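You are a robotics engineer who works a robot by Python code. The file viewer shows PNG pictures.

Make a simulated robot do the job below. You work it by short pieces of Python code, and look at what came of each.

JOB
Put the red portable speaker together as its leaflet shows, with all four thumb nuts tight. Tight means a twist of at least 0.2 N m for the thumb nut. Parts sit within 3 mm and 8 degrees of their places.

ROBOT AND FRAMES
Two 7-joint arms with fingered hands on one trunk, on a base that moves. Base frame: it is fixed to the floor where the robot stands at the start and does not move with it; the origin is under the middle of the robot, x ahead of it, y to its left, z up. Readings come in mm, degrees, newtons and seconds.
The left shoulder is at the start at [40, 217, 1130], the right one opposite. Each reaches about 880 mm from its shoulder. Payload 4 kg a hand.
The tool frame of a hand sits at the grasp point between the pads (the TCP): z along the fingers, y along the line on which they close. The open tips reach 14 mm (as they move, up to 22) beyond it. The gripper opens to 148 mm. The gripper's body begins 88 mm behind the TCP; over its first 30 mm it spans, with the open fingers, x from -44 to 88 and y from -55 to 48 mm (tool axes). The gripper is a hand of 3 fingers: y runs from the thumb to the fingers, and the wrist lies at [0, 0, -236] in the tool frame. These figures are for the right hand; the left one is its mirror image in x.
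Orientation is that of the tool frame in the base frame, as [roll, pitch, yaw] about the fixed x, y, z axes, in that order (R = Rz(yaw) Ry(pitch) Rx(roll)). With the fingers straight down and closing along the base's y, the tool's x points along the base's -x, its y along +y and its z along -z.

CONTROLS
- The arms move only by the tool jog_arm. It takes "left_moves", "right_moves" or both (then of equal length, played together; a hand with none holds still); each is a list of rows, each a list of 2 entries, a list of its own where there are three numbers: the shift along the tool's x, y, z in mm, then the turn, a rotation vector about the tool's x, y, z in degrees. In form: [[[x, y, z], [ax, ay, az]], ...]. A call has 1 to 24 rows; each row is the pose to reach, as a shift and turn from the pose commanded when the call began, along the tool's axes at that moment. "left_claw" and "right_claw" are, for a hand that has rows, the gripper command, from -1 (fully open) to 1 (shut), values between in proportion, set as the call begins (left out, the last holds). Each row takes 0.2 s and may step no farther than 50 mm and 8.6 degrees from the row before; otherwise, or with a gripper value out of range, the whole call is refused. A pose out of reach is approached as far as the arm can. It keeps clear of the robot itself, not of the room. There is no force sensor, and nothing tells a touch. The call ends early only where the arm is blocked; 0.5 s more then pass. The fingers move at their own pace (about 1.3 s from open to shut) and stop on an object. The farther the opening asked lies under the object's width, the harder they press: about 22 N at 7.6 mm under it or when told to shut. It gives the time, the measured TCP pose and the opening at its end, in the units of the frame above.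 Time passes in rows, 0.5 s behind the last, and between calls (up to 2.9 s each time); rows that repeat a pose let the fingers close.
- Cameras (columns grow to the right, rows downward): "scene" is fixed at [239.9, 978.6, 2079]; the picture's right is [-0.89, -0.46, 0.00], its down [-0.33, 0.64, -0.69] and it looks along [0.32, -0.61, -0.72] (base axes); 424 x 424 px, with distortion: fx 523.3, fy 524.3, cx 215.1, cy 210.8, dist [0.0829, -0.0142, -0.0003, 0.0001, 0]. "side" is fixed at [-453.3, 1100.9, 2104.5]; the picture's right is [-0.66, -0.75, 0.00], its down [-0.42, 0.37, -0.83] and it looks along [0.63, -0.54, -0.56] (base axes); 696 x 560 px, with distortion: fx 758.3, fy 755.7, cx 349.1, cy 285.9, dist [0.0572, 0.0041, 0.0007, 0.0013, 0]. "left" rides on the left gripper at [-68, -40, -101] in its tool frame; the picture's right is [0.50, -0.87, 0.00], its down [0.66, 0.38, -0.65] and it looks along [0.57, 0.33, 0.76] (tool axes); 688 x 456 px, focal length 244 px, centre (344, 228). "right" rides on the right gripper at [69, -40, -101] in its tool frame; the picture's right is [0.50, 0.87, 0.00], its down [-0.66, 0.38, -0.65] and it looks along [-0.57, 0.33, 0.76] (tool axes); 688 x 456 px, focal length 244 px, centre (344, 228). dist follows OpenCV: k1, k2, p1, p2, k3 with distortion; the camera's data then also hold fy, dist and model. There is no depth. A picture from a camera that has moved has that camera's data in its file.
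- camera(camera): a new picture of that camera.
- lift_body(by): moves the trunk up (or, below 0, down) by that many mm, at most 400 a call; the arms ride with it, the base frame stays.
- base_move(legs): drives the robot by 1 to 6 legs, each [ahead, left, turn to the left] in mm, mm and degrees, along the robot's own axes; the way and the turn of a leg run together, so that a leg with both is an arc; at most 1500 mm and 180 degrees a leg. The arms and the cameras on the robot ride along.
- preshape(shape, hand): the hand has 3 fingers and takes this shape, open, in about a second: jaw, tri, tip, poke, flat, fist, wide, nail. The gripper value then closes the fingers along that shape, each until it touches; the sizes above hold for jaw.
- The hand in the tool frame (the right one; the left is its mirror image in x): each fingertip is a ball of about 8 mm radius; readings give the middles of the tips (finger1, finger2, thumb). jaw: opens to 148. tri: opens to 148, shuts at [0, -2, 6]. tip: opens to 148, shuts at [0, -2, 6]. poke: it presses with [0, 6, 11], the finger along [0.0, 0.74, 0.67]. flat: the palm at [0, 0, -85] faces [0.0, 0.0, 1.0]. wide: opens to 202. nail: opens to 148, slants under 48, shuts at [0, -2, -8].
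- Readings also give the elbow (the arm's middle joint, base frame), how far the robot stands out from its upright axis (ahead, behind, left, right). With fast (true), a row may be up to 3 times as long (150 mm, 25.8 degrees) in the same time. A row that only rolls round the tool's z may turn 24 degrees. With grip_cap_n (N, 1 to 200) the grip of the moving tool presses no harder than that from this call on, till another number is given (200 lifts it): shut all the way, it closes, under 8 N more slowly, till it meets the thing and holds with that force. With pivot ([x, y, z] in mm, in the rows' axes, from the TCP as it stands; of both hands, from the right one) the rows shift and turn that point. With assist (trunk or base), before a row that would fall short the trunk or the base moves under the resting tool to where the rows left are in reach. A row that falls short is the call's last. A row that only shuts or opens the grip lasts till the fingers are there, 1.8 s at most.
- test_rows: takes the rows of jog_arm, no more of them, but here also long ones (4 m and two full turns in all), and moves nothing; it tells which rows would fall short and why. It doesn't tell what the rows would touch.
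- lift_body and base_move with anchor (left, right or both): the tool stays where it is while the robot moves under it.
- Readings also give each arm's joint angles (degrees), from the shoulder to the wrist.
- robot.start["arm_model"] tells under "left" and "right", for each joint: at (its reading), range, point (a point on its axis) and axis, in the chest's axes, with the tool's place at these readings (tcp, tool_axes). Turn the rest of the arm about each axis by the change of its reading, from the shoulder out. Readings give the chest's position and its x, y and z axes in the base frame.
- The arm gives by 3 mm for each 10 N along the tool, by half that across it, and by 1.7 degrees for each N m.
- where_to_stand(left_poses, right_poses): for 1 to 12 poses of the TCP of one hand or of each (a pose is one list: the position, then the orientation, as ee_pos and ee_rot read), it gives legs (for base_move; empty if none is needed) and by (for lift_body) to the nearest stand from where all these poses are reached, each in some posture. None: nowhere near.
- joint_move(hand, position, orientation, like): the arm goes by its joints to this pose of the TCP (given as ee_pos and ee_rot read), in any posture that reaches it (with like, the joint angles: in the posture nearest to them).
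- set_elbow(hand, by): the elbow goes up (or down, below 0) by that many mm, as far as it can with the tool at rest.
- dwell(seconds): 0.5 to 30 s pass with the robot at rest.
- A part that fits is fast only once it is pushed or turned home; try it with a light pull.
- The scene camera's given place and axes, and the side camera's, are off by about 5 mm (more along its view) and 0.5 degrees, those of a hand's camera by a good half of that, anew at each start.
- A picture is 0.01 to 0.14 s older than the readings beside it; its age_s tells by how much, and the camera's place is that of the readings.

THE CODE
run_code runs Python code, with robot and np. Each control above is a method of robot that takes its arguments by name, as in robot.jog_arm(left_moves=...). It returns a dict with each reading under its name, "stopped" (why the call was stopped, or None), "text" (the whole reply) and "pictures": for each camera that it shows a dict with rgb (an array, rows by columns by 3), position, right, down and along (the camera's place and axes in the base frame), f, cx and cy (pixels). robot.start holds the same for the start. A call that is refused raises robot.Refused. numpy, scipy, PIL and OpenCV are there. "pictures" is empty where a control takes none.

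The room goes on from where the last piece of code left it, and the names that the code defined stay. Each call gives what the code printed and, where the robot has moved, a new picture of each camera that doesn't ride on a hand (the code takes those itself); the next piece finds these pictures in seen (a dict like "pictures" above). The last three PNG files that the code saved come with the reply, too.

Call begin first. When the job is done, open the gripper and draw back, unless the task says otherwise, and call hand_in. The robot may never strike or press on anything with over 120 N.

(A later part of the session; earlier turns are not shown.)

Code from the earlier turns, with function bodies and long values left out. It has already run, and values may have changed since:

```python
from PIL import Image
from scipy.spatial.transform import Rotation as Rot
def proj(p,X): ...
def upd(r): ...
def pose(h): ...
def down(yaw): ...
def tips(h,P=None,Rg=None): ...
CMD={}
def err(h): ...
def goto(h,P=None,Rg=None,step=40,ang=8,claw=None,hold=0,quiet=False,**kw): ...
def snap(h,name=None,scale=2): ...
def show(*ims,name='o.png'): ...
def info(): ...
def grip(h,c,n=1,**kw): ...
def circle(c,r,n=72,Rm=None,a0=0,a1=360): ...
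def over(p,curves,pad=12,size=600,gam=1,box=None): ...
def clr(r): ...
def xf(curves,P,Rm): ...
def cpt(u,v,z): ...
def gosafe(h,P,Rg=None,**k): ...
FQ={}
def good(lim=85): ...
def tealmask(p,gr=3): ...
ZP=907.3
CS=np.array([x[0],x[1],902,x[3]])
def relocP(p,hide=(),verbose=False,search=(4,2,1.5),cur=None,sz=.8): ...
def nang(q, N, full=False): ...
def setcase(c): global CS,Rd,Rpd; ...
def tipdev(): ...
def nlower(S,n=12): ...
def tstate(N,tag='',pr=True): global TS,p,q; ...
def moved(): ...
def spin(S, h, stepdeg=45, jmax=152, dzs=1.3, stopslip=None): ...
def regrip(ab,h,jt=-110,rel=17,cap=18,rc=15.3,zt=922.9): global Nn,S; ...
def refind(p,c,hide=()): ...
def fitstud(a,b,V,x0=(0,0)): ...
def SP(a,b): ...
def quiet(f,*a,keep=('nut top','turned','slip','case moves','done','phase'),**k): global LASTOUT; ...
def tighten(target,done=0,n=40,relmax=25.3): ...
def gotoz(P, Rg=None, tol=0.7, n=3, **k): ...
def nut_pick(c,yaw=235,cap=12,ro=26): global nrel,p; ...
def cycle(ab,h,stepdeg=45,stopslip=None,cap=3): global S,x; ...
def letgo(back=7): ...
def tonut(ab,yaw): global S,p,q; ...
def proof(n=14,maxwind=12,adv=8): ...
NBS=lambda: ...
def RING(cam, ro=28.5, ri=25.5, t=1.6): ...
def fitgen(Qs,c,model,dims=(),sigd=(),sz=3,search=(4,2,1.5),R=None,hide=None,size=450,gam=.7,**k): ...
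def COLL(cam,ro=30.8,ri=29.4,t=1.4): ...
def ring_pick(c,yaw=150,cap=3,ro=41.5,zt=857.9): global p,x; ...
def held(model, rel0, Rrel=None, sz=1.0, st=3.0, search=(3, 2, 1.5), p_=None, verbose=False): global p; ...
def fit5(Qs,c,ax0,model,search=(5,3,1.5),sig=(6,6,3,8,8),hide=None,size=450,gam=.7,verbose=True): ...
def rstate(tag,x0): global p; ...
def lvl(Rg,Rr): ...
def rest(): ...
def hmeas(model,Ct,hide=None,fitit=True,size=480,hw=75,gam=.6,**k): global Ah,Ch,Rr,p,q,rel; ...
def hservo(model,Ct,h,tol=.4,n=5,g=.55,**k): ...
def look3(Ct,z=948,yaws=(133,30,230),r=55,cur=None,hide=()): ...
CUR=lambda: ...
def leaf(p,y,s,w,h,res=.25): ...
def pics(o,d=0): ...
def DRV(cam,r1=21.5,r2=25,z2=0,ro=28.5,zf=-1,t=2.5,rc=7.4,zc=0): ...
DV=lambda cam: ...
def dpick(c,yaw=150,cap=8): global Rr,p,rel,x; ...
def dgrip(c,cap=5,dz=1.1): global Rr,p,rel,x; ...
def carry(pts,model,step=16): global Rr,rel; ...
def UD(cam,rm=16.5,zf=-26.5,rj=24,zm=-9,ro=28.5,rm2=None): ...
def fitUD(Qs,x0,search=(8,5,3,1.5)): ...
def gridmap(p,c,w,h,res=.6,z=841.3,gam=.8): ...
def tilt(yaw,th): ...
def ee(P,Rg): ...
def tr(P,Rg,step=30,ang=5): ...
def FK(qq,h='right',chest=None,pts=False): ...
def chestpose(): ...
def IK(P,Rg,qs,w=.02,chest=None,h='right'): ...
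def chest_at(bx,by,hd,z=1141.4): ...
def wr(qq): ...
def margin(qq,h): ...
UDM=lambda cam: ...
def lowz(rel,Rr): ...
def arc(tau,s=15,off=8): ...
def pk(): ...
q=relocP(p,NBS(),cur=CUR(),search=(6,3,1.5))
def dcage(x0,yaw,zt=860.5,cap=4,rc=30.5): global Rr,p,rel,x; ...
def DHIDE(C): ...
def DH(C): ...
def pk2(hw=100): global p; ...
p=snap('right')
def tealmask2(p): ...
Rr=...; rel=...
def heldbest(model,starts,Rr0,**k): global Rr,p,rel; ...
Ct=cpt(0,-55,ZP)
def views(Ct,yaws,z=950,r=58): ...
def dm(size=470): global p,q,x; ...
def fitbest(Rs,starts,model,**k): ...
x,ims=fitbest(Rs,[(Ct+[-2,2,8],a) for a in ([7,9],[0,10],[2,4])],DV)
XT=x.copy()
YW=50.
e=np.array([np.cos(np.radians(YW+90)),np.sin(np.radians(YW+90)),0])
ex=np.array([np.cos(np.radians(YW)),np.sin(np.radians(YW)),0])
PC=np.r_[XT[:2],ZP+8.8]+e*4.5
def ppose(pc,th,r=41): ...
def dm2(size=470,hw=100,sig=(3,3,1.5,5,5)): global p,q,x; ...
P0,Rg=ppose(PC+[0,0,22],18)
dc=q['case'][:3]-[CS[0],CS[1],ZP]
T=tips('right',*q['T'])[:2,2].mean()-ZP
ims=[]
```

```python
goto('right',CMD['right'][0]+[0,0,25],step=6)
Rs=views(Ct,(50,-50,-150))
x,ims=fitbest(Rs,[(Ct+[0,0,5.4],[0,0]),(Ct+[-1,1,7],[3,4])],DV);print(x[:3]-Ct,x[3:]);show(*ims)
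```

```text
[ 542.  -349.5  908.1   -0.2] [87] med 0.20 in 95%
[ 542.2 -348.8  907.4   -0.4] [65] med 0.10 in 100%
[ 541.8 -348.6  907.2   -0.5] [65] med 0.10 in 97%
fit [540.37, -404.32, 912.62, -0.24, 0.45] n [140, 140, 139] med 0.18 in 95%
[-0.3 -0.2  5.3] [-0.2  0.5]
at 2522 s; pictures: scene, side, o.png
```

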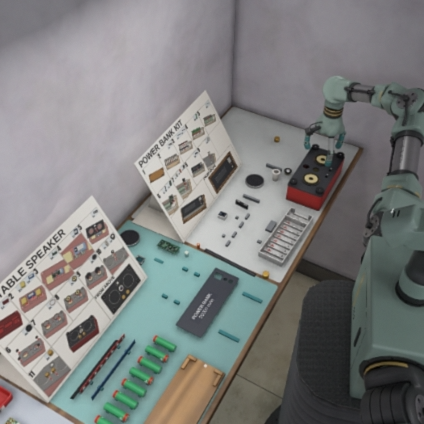

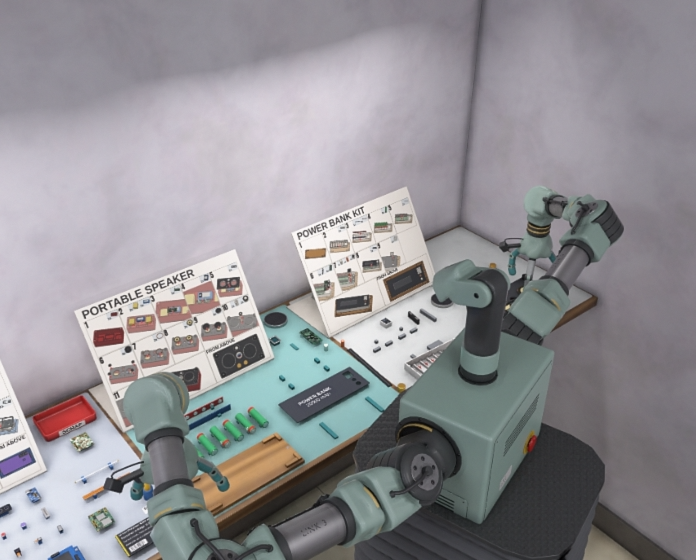

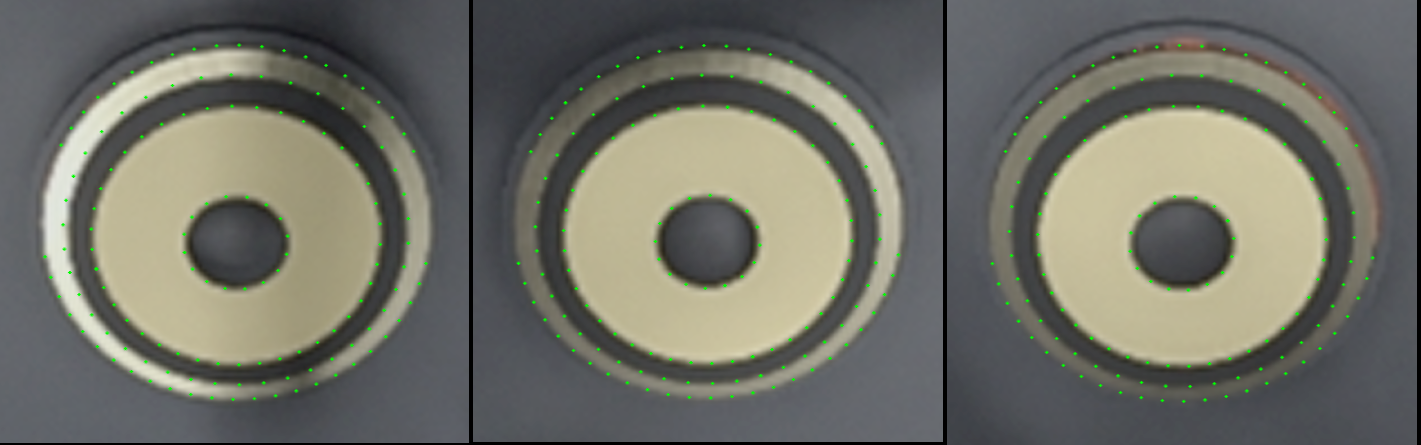

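```python
setcase([541.9,-349.0,0,-.45])
def press(C,ztop,r,yaw,extra=3.5,zsafe=950):
    gosafe('right',[C[0],C[1],zsafe],down(yaw),claw=clr(r));grip('right',clr(r),2)
    gotoz([C[0],C[1],ztop+14+4],step=6);z0=pose('right')[0][2];out=[]
    for d in (-3,-2,-extra+1):
        goto('right',CMD['right'][0]+[0,0,d],step=1.5,quiet=True);out.append((round(pose('right')[0][2],1),round(err('right')[0][2],1)))
    print(out,tipdev());goto('right',CMD['right'][0]+[0,0,25],step=6)
for v,yw in ((-55,13),(55,47)):
    C=cpt(0,v,ZP);press(C,ZP+5.3,24,yw)
    Rs=views(C,(yw,yw-100));x,ims=fitbest(Rs,[(C+[0,0,5.4],[0,0])],DV);print(x[:3]-C,x[3:])
```

```text
[(np.float64(928.9), np.float64(1.3)), (np.float64(926.5), np.float64(0.9)), (np.float64(926.2), np.float64(3.1))] (array([-0.1, -0.5,  0. ]), array([23.5, 23.1, 23.9]), array([5.8, 5.6, 5.9]))
[ 541.8 -350.2  908.2   -0.5] [74] med 0.20 in 100%
[ 542.2 -348.9  907.    -0.5] [73] med 0.12 in 93%
fit [541.37, -404.03, 912.77, -0.19, 1.28] n [140, 140] med 0.20 in 99%
[-0.1 -0.   5.5] [-0.2  1.3]
[(np.float64(929.0), np.float64(1.0)), (np.float64(927.3), np.float64(1.3)), (np.float64(927.0), np.float64(3.5))] (array([-0.1,  0.4, -0.4]), array([24.1, 23.9, 23.7]), array([5.7, 6.7, 5.9]))
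[ 542.5 -349.4  907.2   -0.5] [67] med 0.13 in 99%
[ 542.2 -350.1  906.9   -0.5] [53] med 0.11 in 100%
fit [542.41, -294.27, 912.41, -0.19, 0.36] n [140, 140] med 0.16 in 99%
[ 0.1 -0.3  5.1] [-0.2  0.4]
at 2554 s; pictures: scene, side
```

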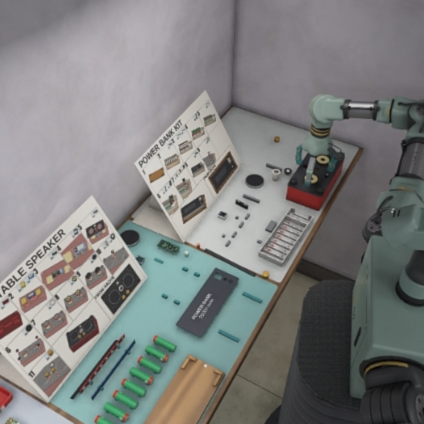

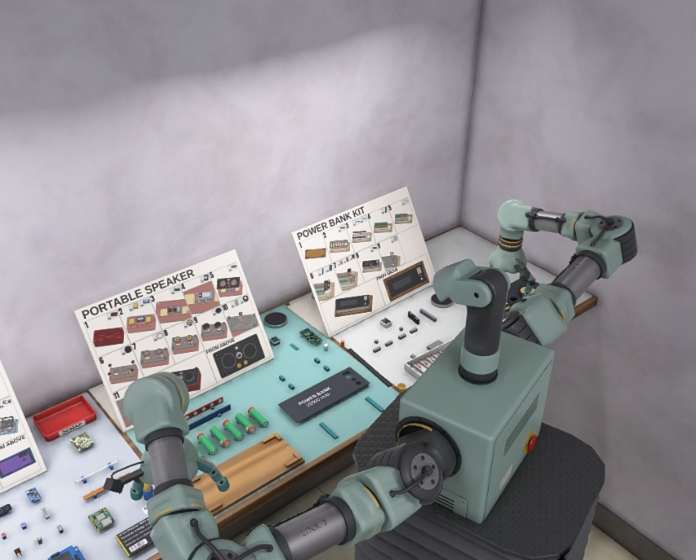

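```python
G1=np.array([728,-263,849.]);Qs=[]
gosafe('right',[640,-270,975],down(-30))
for yw in (-30,-100,40):
    gosafe('right',[715,-258,935],down(yw),claw=clr(55));Qs.append(snap('right'))
show(*[over(q,[np.array([G1])],box=(*proj(q,G1),75),size=620,gam=.6) for q in Qs]);info()
```

```text
left [365.8, 774.5, 1089.3] [179.0, 0.2, -64.4] q [134.8, 76.9, -108.2, 112.6, -125.8, 142.6, -8.3] el [115.7, 846.6, 1222.8] open 147.6
right [715.0, -257.5, 934.5] [179.9, -0.1, -140.1] q [48.3, 71.8, -22.5, 67.7, 122.1, -141.0, -74.8] el [446.2, -230.7, 1091.7] open 93.9
[146.6, 270.0, 15.9] [464.0, 276.0, 635.0, 748.0] [152.1, 266.3, 1152.9]
at 2564 s; pictures: scene, side, o.png
```

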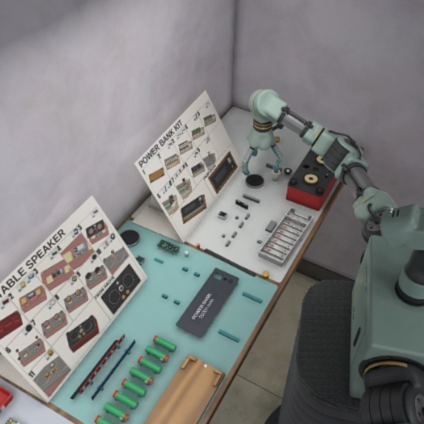

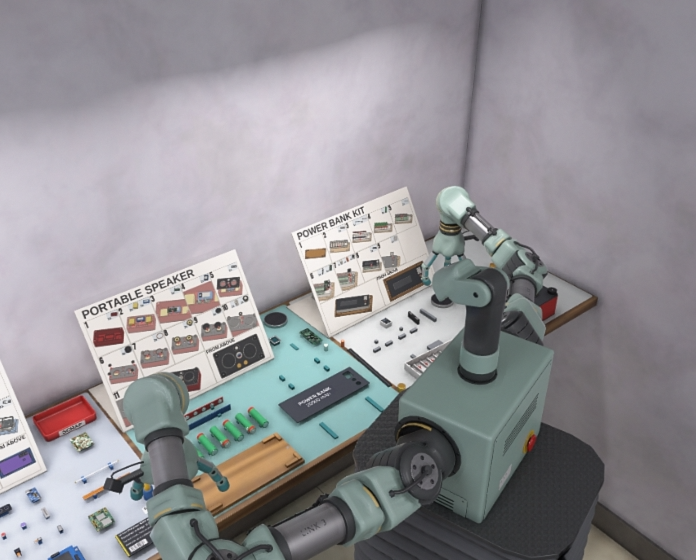

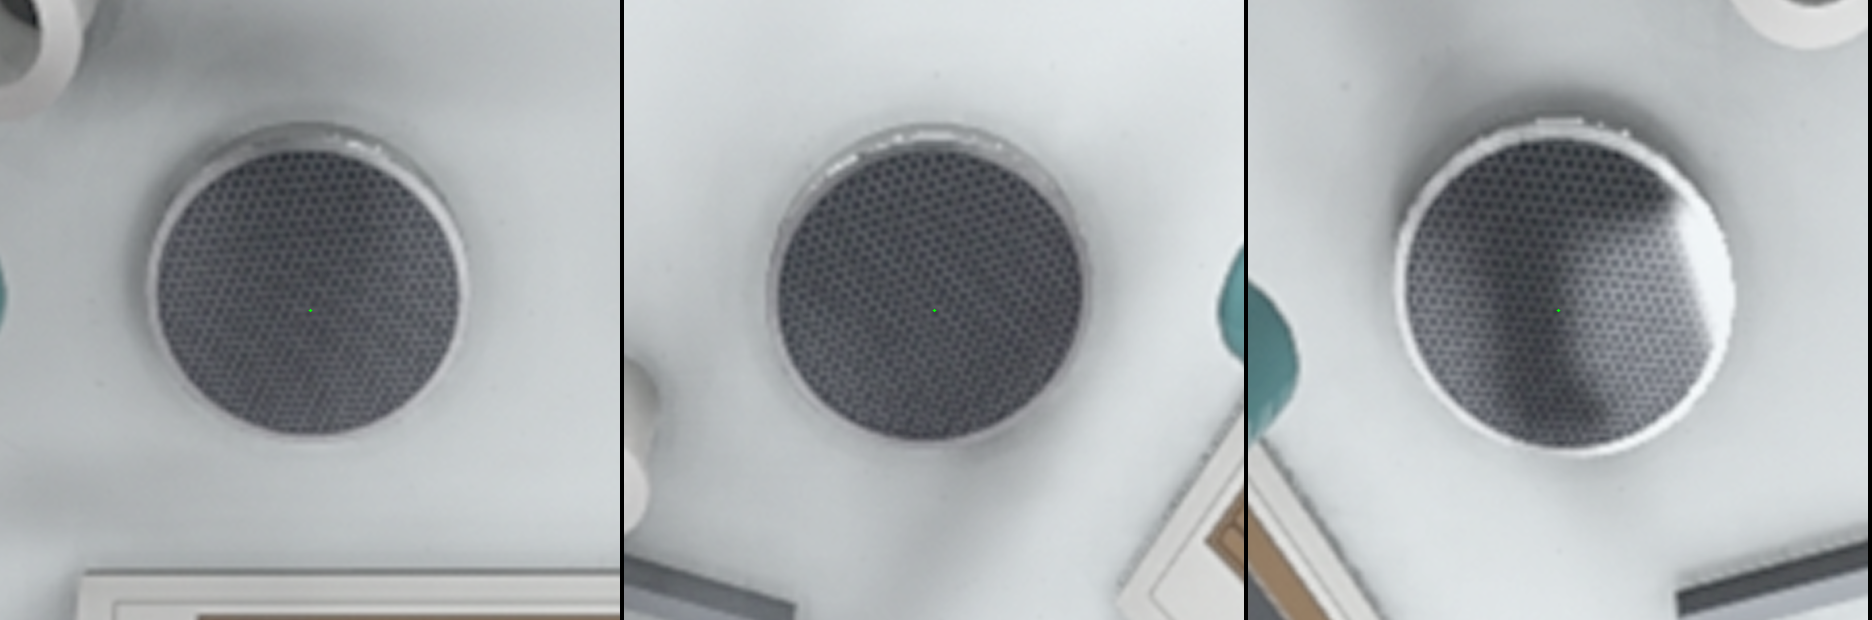

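```python
def GRM(cam,rm=31,ro=33,h=8):
    a=np.degrees(np.arctan2(cam[1],cam[0]))
    return [circle([0,0,0],rm,60),circle([0,0,0],ro,30,a0=a+95,a1=a+265),circle([0,0,-h],ro,24,a0=a-55,a1=a+55)]
for v in Qs: tealmask(v)
x,ims=fitgen(Qs,[724,-262,849],lambda c,rm:GRM(c,rm)[:1],dims=[31],sigd=[3],search=(8,4,2,1.5),size=600)
x,ims=fitgen(Qs,x[:3],GRM,dims=[x[3],x[3]+2,8],sigd=[1,1,2],search=(2,1.5),size=600);show(*ims)
```

```text
Traceback (most recent call last):
  File "code359", line 5, in <module>
    x,ims=fitgen(Qs,[724,-262,849],lambda c,rm:GRM(c,rm)[:1],dims=[31],sigd=[3],search=(8,4,2,1.5),size=600)
          ~~~~~~^^^^^^^^^^^^^^^^^^^^^^^^^^^^^^^^^^^^^^^^^^^^^^^^^^^^^^^^^^^^^^^^^^^^^^^^^^^^^^^^^^^^^^^^^^^^
  File "code271", line 6, in fitgen
    c=np.array(c,float);cams=[q['position']-c for q in Qs];nc=len(model(cams[0]));ids=np.repeat(np.arange(len(Qs)),nc)
                                                                  ~~~~~^^^^^^^^^
TypeError: <lambda>() missing 1 required positional argument: 'rm'
at 2564 s; pictures: none, as the robot has not moved
```

```python
x,ims=fitgen(Qs,[724,-262,849],lambda c,rm=31:GRM(c,rm)[:1],dims=[31],sigd=[3],search=(8,4,2,1.5),size=600)
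x,ims=fitgen(Qs,x[:3],GRM,dims=[x[3],x[3]+2,8],sigd=[1,1,2],search=(2,1.5),size=600);show(*ims)
```

```text
fit [726.89, -263.17, 849.52, 30.83] n [60, 58, 54] med 0.12 in 99%
fit [726.93, -263.22, 849.34, 30.86, 30.98, 10.12] n [107, 99, 108] med 0.16 in 98%
at 2564 s; pictures: o.png
```

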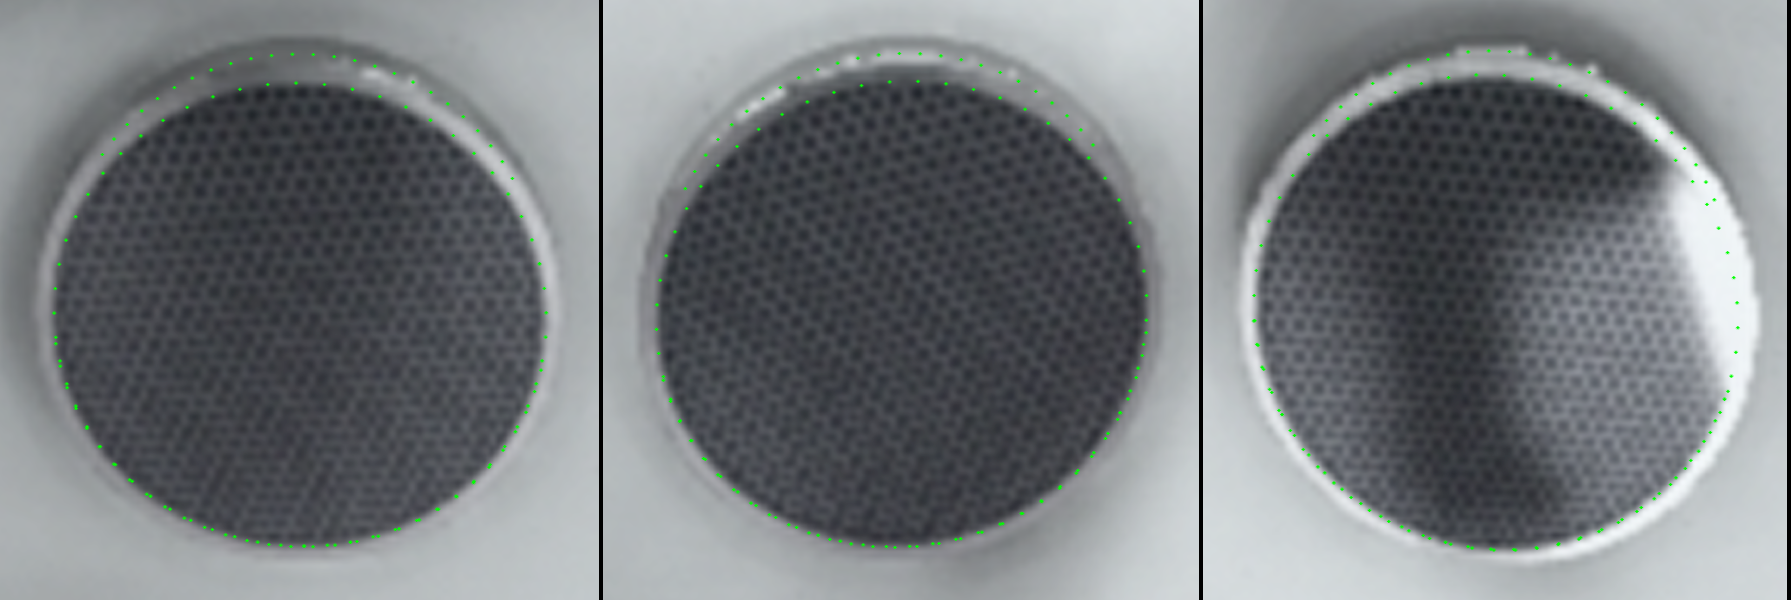

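```python
GR=lambda cam:[circle([0,0,0],30.85,90)]
def gpick(c,yaw,cap=3,rc=37.5,zt=855.6,z0=880):
    global p,x,rel,Rr
    gosafe('right',[c[0],c[1],z0+15],down(yaw),claw=clr(46));grip('right',clr(46),2,grip_cap_n=cap)
    gotoz([c[0],c[1],z0-10],step=8)
    p=snap('right');tealmask(p) if c[1]<0 else None;x,ims=fitgen([p],c,GR,sz=.2,search=(3,2));good(85)
    gotoz([x[0],x[1],zt+2],step=4,tol=.5)
    p=snap('right');x,ims=fitgen([p],x,GR,sz=.2,search=(2,1.5));d=x[:3]-p['T'][0];print('d',d,err('right')[0])
    goto('right',CMD['right'][0]+[d[0]*.7,d[1]*.7,zt-p['T'][0][2]],quiet=True);print('tips z',tips('right')[:,2],'err',err('right')[0],pose('right')[0]-x)
    return ims
ims=gpick([726.9,-263.2,849.4],-20);show(*ims)
```

```text
fit [727.25, -263.02, 849.47] n [90] med 0.07 in 100%
fit [727.33, -263.0, 849.82] n [90] med 0.29 in 100%
d [-1.3  0.3 -7.6] [0.4 0.4 0.2]
tips z [849.5 848.6 848.8] err [ 0.5  0.6 -0.7] [0.8 0.1 5. ]
at 2571 s; pictures: scene, side, o.png
```

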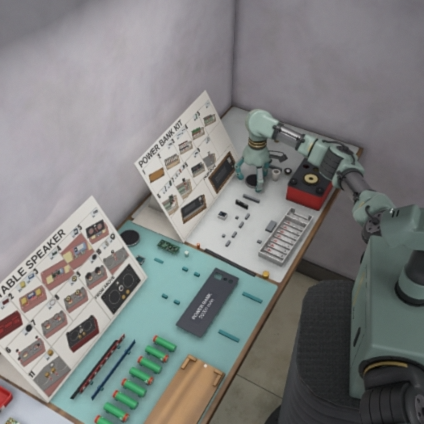

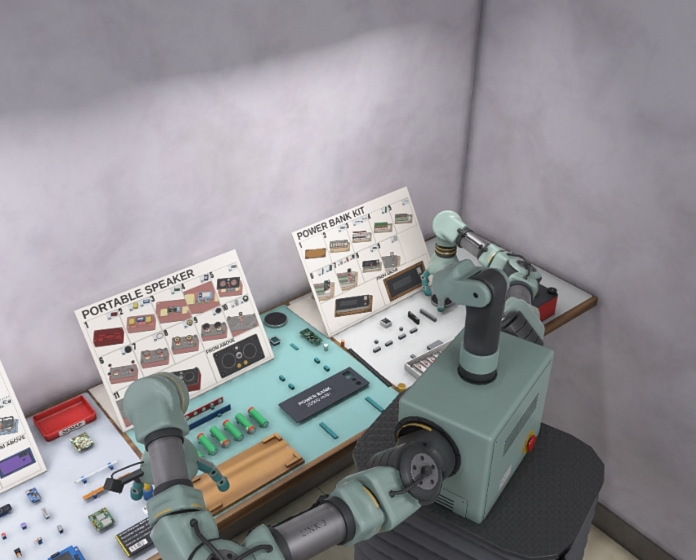

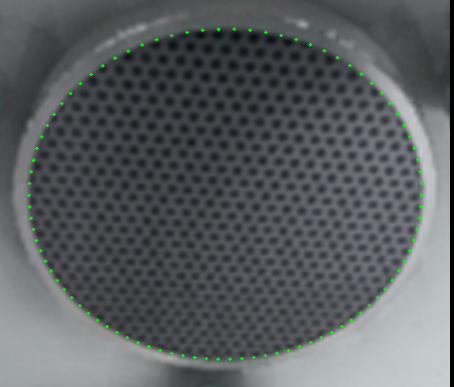

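```python
grip('right',clr(37.5),6,grip_cap_n=3);print(tipdev(),err('right')[0])
rel,Rr,im0=held(GR,np.array([0,0,5.2]),verbose=True,sz=.5,st=1.5)
goto('right',CMD['right'][0]+[0,0,5],step=2);rel,Rr,im=held(GR,rel,Rr,verbose=True,search=(6,3,1.5),sz=2)
upd(robot.dwell(seconds=4));rel,Rr,im2=held(GR,rel,Rr,verbose=True,search=(6,3,1.5),sz=2);show(im0,im,im2);print(tipdev(),err('right')[0])
```

```text
(array([ 0.7,  0.2, -0.3]), array([38.6, 38.3, 38.8]), array([6.6, 5.4, 6.1])) [ 0.4  0.6 -0.9]
rel [-0.54, -0.19, 5.05] tilt(world x,y) [-0.1 -0.4] [84] med 0.07 in 100% [38.6 38.3 38.8]
rel [-0.5, -0.23, 5.08] tilt(world x,y) [-0.2 -0.7] [83] med 0.07 in 100% [38.6 38.3 38.8]
rel [-0.62, -0.25, 5.1] tilt(world x,y) [ 0.5 -1.1] [83] med 0.07 in 100% [38.6 38.9 38.8]
(array([ 0.7, -0. , -0.3]), array([38.6, 38.9, 38.8]), array([6.6, 5.6, 6.1])) [-1.4 -0.2 -1. ]
at 2578 s; pictures: scene, side, o.png
```

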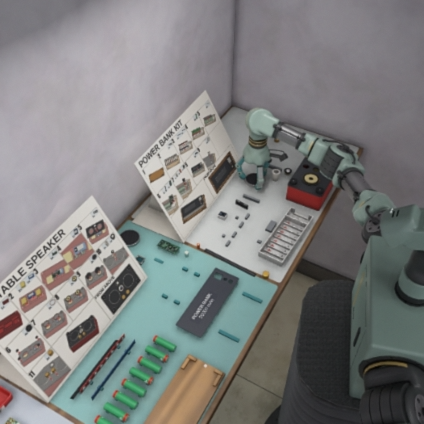

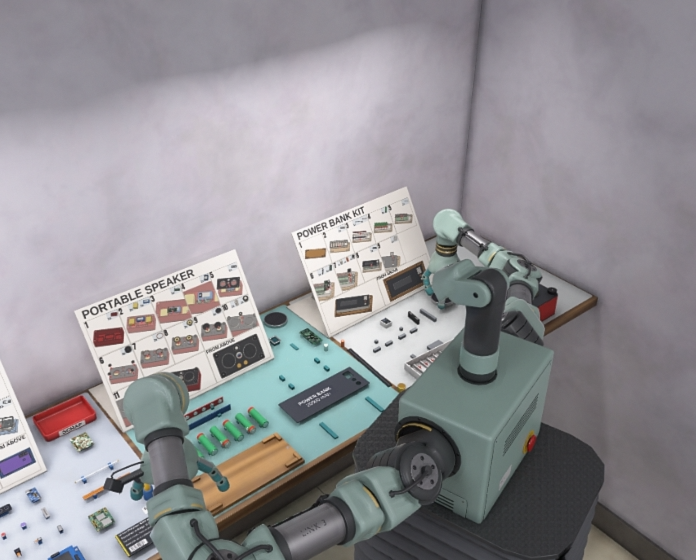

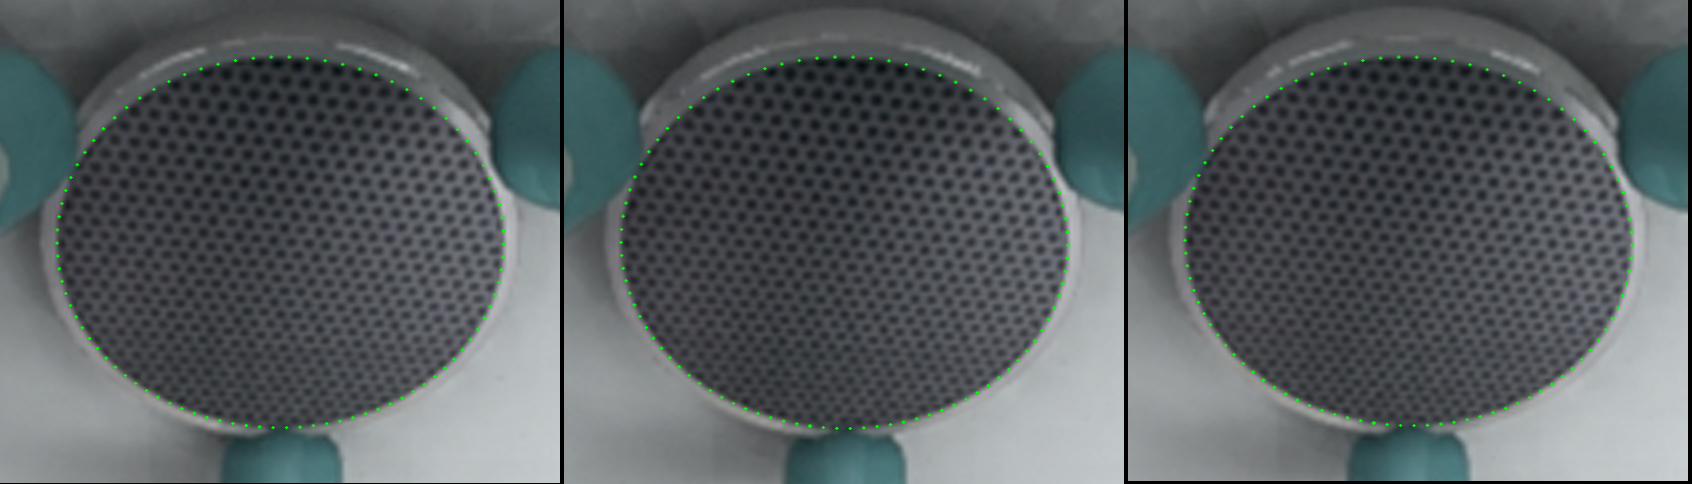

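```python
Ct=cpt(0,-55,ZP)
im=carry([([722,-262,945],-10),([630,-345,945],5),([Ct[0],Ct[1],945],13)],GR,step=14)
def GH(C): return [(C,np.eye(3),[-31,-31,-9],[31,31,1])]
ims=hservo(GR,Ct,20,tol=.6,n=4,hide=GH,sz=.5,st=1.5,hw=130,size=700);show(ims[0],ims[-1])
```

```text
rel [-0.56, -0.18, 5.06] tilt(world x,y) [ 0.5 -1.4] [82] med 0.07 in 100% [39.2 39.2 38.8]
rel [-0.52, -0.15, 5.49] tilt(world x,y) [ 0.7 -0.5] [82] med 0.10 in 100% [39.2 39.2 38.8]
rel [-0.29, -0.08, 5.68] tilt(world x,y) [ 0.3 -0.5] [78] med 0.07 in 100% [38.8 39.3 38.8]
part-target [1.59, 1.32, 32.06] tilt [ 0.2 -0.6] rel [-0.3 -0.   5.8] [78] med 0.06 in 100% | case [-1.2 -1.1  0.   0.2] [52] med 0.15 in 96% tipz [939.4 939.4 939. ] ez 1.0 [38.8 39.3 38.8]
part-target [0.73, -0.1, 21.15] tilt [ 0.5 -0.7] rel [-0.6 -0.1  5.7] [79] med 0.05 in 100% | case [-0.8 -0.4  0.4  0. ] [57] med 0.15 in 98% tipz [928.5 928.4 928.1] ez 0.2 [38.8 39.3 38.8]
part-target [0.84, -0.2, 21.17] tilt [ 0.6 -0.7] rel [-0.6 -0.1  5.7] [79] med 0.06 in 100% | case [-1.1 -0.3  0.1  0. ] [59] med 0.15 in 100% tipz [928.5 928.4 928.1] ez 0.8 [38.8 39.3 38.8]
part-target [-0.73, 0.11, 20.52] tilt [ 0.5 -0.7] rel [-0.6 -0.1  5.7] [79] med 0.06 in 100% | case [-0.5 -0.5  0.3  0. ] [57] med 0.17 in 98% tipz [927.8 927.8 927.4] ez 0.7 [38.8 39.3 38.8]
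at 2588 s; pictures: scene, side, o.png
```

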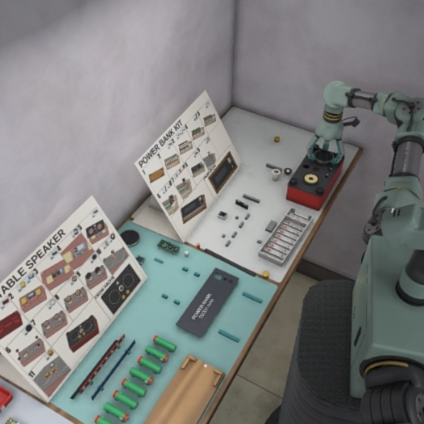

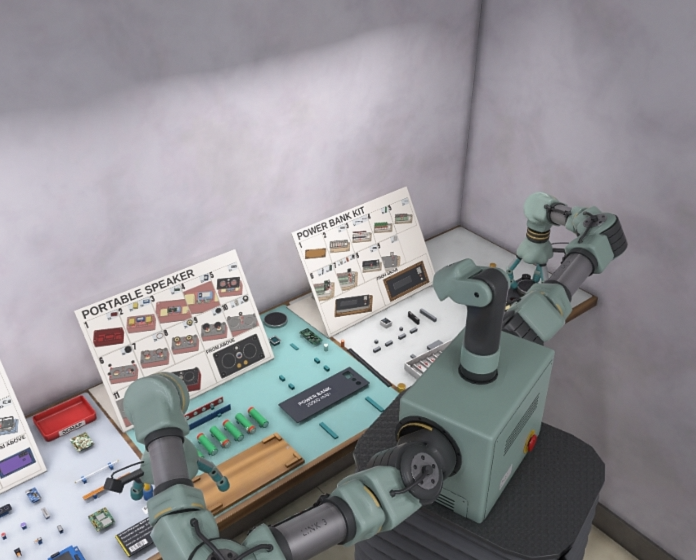

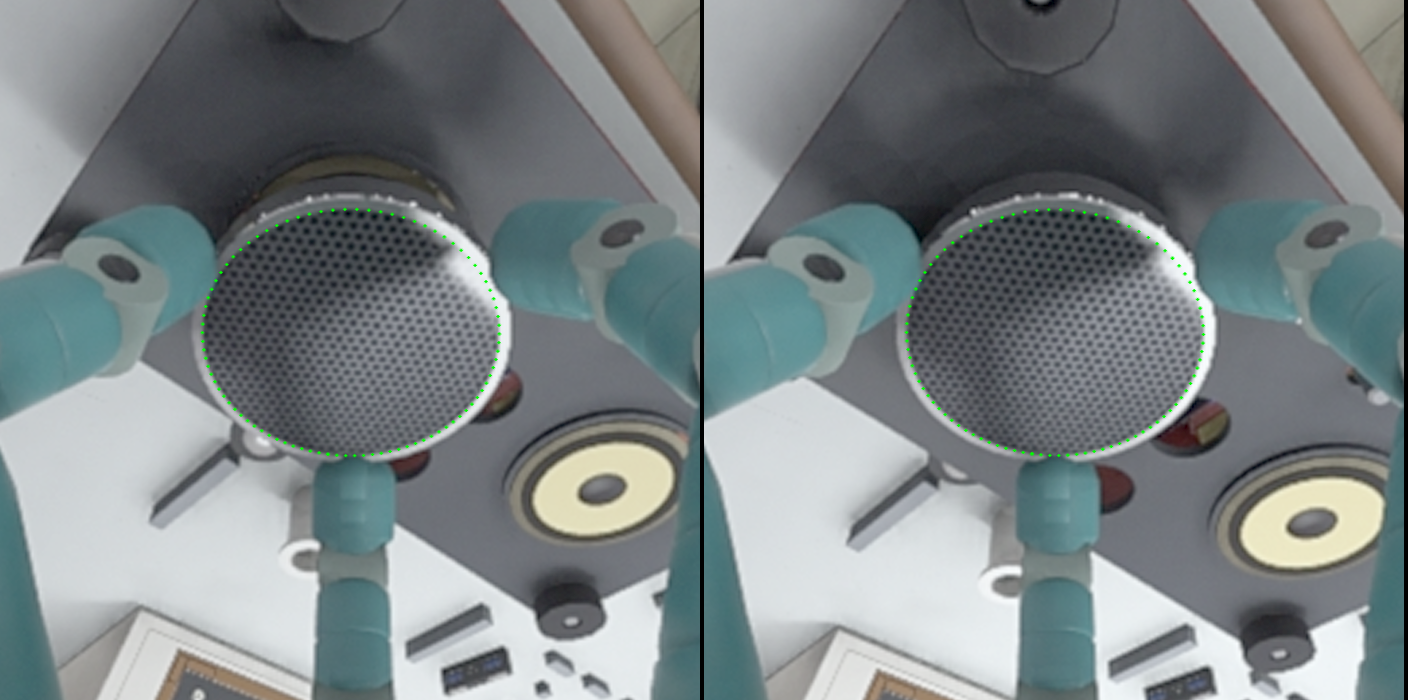

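```python
ims=hservo(GR,Ct,11.2,tol=.35,n=7,hide=GH,sz=.4,st=1.5,hw=130,size=700);show(ims[-1])
```

```text
part-target [-0.73, 0.11, 20.52] tilt [ 0.5 -0.7] rel [-0.6 -0.1  5.7] [79] med 0.06 in 100% | case [-0.5 -0.5  0.3  0. ] [57] med 0.14 in 98% tipz [927.8 927.8 927.4] ez 0.7 [38.8 39.3 38.8]
part-target [0.19, 0.33, 13.11] tilt [ 0.7 -0.7] rel [-0.6 -0.2  5.7] [80] med 0.06 in 100% | case [-0.7 -0.6  0.1  0. ] [61] med 0.17 in 100% tipz [920.5 920.3 920. ] ez 2.0 [38.8 39.3 38.8]
part-target [0.23, -0.97, 11.0] tilt [ 1.7 -0.8] rel [-0.2 -0.7  6.3] [75] med 0.17 in 100% | case [-1.1 -0.8  0.5  0.1] [64] med 0.15 in 97% tipz [918.5 919.5 919.4] ez 1.4 [37.2 37.1 37.2]
part-target [-0.68, -0.83, 12.01] tilt [ 2.5 -1.5] rel [ 0.5 -0.6  6.1] [70] med 0.20 in 97% | case [-1.1 -0.6 -0.3  0. ] [63] med 0.18 in 98% tipz [920.2 919.5 920.2] ez 1.1 [35.6 36.6 37.2]
part-target [-0.73, -0.23, 11.98] tilt [ 2.4 -1.6] rel [ 0.9 -0.5  5.9] [69] med 0.19 in 97% | case [-1.1 -0.2 -0.5  0. ] [64] med 0.16 in 98% tipz [919.8 920.7 919.5] ez 0.2 [35.6 35.5 36.8]
part-target [-0.71, -0.23, 12.03] tilt [ 2.5 -1.6] rel [ 1.2 -1.   5.7] [73] med 0.20 in 96% | case [-1.  -0.4 -0.7  0.1] [64] med 0.17 in 100% tipz [919.9 918.7 920.3] ez 0.4 [36.6 36.6 37.2]
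part-target [-0.74, -0.25, 12.26] tilt [ 2.6 -1.5] rel [ 1.5 -0.8  5.6] [69] med 0.18 in 97% | case [-0.4 -1.1  0.5  0.1] [65] med 0.17 in 100% tipz [919.9 918.6 919. ] ez 3.1 [36.6 35.8 37. ]
at 2593 s; pictures: scene, side, o.png
```

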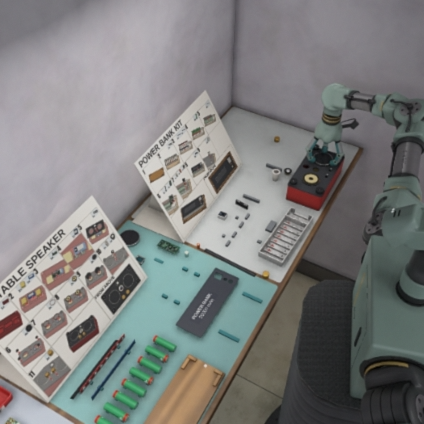

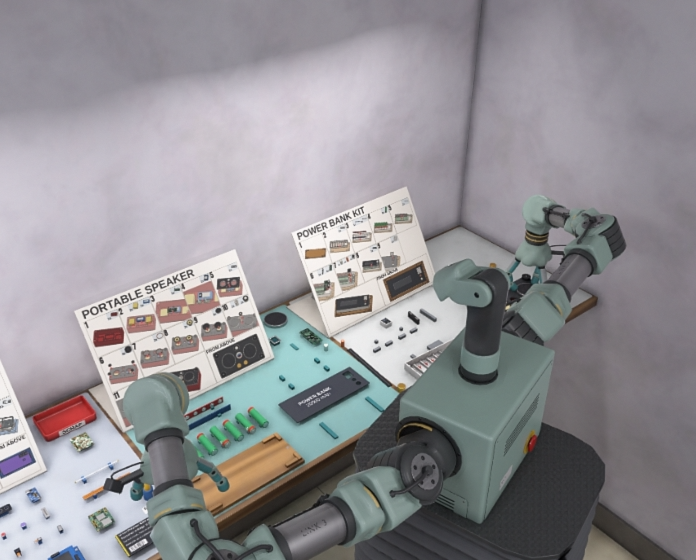

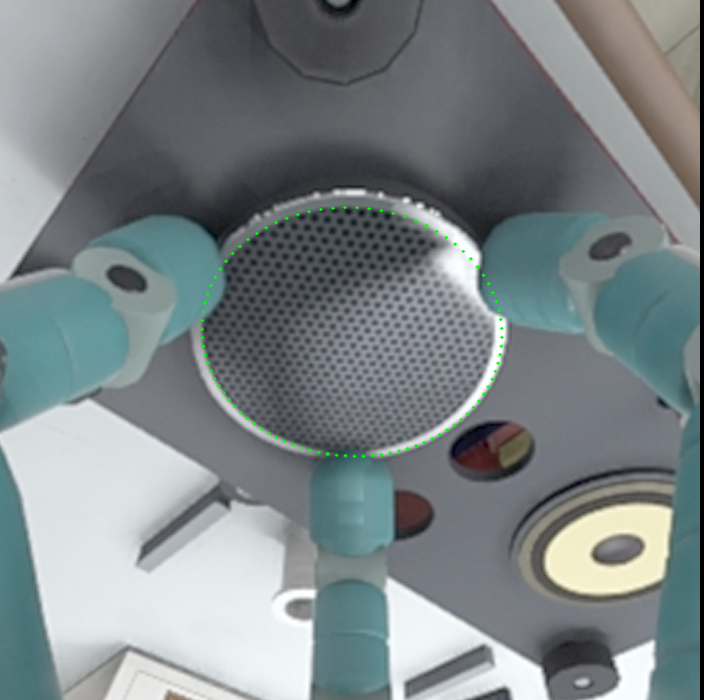

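```python
goto('right',CMD['right'][0]+[0,0,8],step=3,claw=clr(44));goto('right',CMD['right'][0]+[0,0,20],step=8)
Rs=views(Ct,(13,-70,-150,85))
x,ims=fitbest(Rs,[(Ct+[0,0,8.2],[0,0]),(Ct+[0,0,10],[2,2])],GR);print(x[:3]-Ct,x[3:]);show(*[over(q,[np.array([Ct])],box=(*proj(q,Ct),80),size=470,gam=.5) for q in Rs])
```

```text
[ 541.4 -349.9  907.5   -0.4] [76] med 0.19 in 100%
[ 541.9 -349.3  907.2   -0.4] [63] med 0.09 in 97%
[ 542.7 -348.7  907.    -0.4] [66] med 0.08 in 100%
[ 542.1 -348.7  907.3   -0.3] [77] med 0.09 in 100%
fit [541.49, -404.11, 917.08, -0.04, 0.02] n [87, 90, 90, 90] med 0.14 in 99%
[ 0.  -0.1  9.8] [-0.  0.]
at 2608 s; pictures: scene, side, o.png
```

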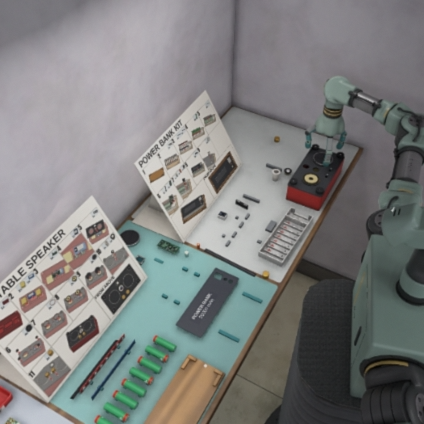

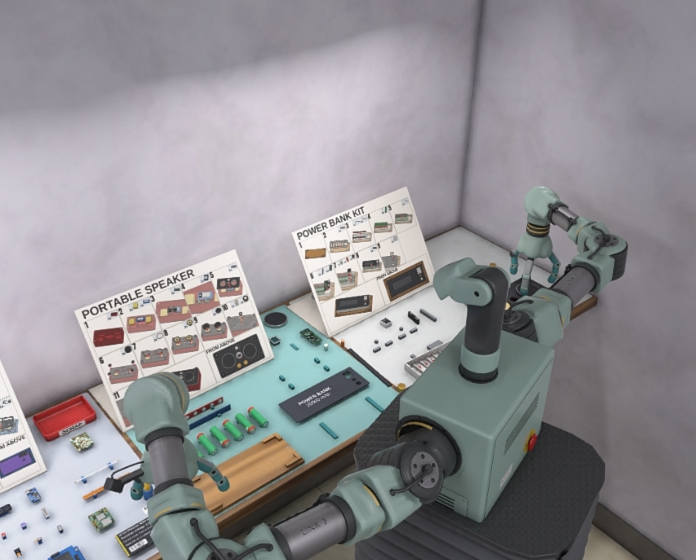

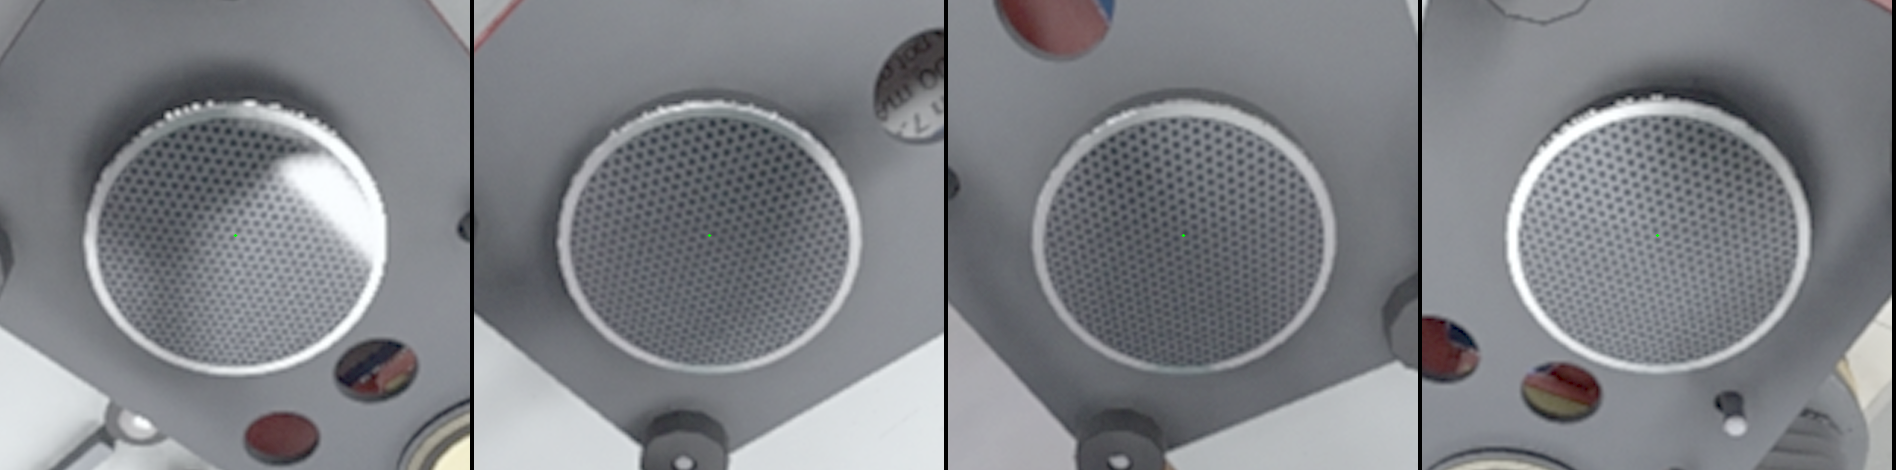

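```python
def press(C,ztop,r,yaw,steps=(-3,-2,-2,-2),zsafe=950):
    gosafe('right',[C[0],C[1],zsafe],down(yaw),claw=clr(r));grip('right',clr(r),2)
    gotoz([C[0],C[1],ztop+14+4],step=6);out=[]
    for d in steps:
        goto('right',CMD['right'][0]+[0,0,d],step=1.5,quiet=True);out.append((float(round(tips('right')[:,2].mean(),1)),float(round(err('right')[0][2],1))))
    print(out,tipdev());goto('right',CMD['right'][0]+[0,0,28],step=6)
press(Ct,ZP+9.8,24,13,steps=(-3,-2,-2,-2,-2))
Rs=views(Ct,(13,-110,85));x,ims=fitbest(Rs,[(Ct+[0,0,8.2],[0,0]),(Ct+[0,0,10],[0,0])],GR);print(x[:3]-Ct,x[3:])
```

```text
[(925.8, 1.2), (926.3, 2.2), (924.4, 3.7), (924.9, 5.9), (924.8, 7.8)] (array([-0.1, -0. , -0.2]), array([25. , 23.8, 25.2]), array([5.4, 6.2, 6. ]))
[ 542.  -349.6  907.6   -0.4] [76] med 0.20 in 100%
[ 542.  -348.8  907.2   -0.5] [68] med 0.09 in 99%
[ 542.1 -348.9  907.5   -0.4] [75] med 0.10 in 100%
fit [541.61, -404.16, 917.11, -0.09, 0.23] n [86, 90, 90] med 0.13 in 99%
[ 0.1 -0.2  9.8] [-0.1  0.2]
at 2632 s; pictures: scene, side
```

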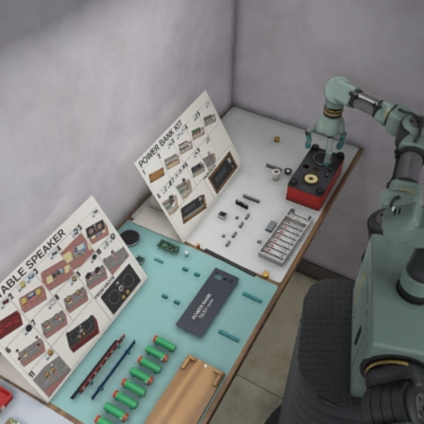

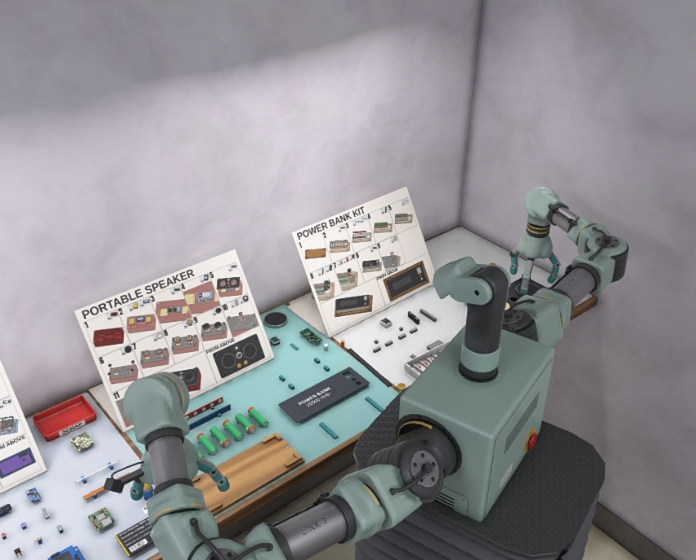

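```python
gosafe('right',[Ct[0],Ct[1],965],down(-90),claw=clr(58))
Qs=[]
for P,yw in (([Ct[0]-10,Ct[1]+130,950],-120),):
    gosafe('right',P,down(yw),claw=clr(70));Qs.append(relocP(snap('right'),NBS(),cur=CUR()));print(Qs[-1]['position']-Ct,FQ['txt'])
q=Qs[0];Image.fromarray(q['rgb']).resize((1376,912)).save('w.png')
show(over(q,[np.array([Ct])],box=(*proj(q,Ct),50,30),size=1100,gam=.55))
```

```text
[-11.1 211.8 150.4] fit [542.21, -349.82, 906.55, -0.49] n [98] med 0.10 in 100%
at 2640 s; pictures: scene, side, w.png, o.png
```

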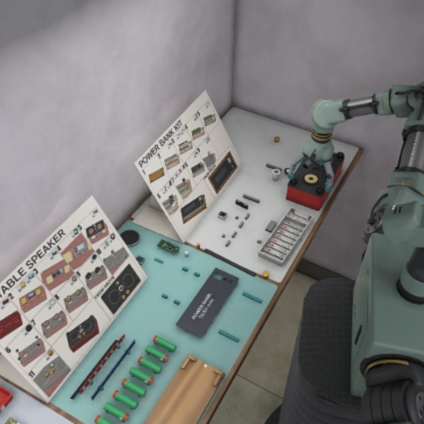

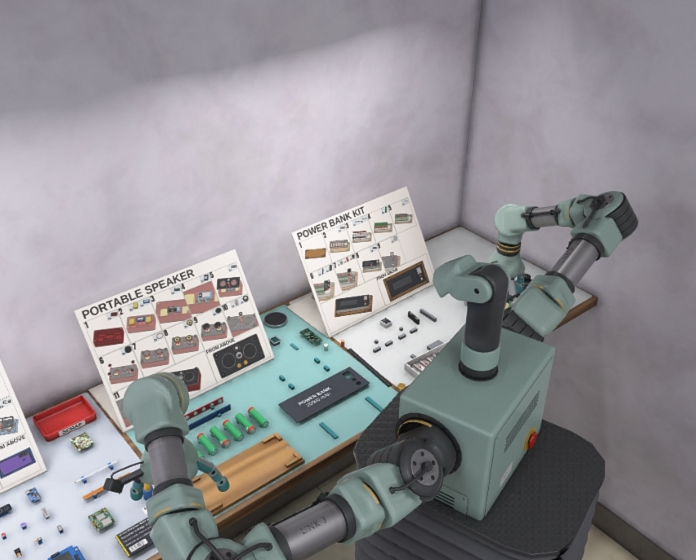

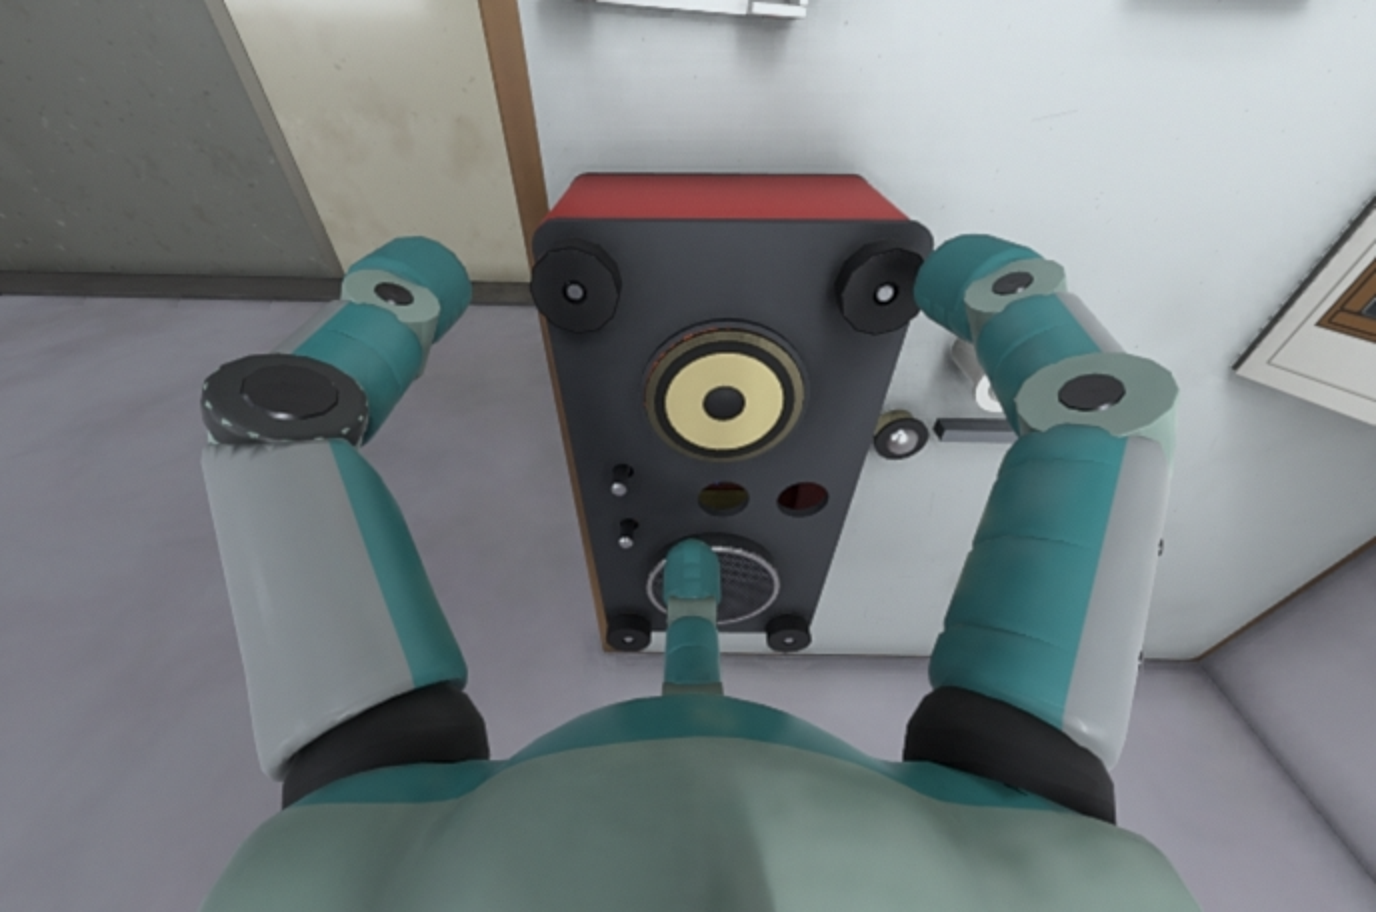

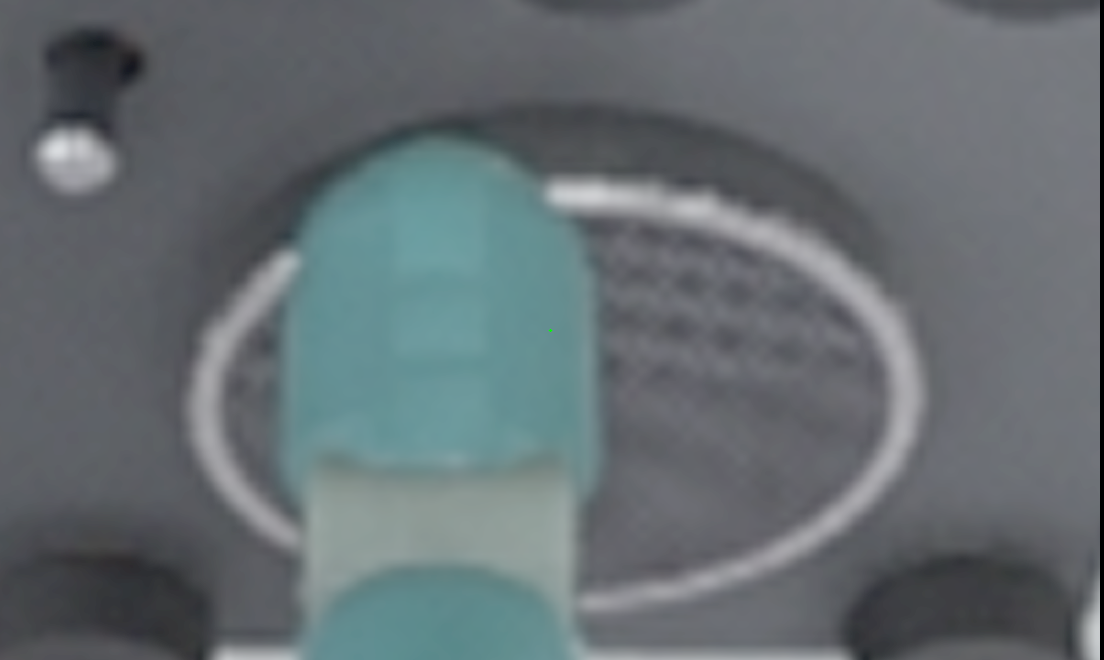

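```python
a=over(q,[circle(Ct,33.2,90,a0=10,a1=170),circle(Ct+[0,0,9.8],33.2,120)],box=(*proj(q,Ct),42,28),size=950,gam=.55)
show(a)
```

```text
at 2640 s; pictures: o.png
```

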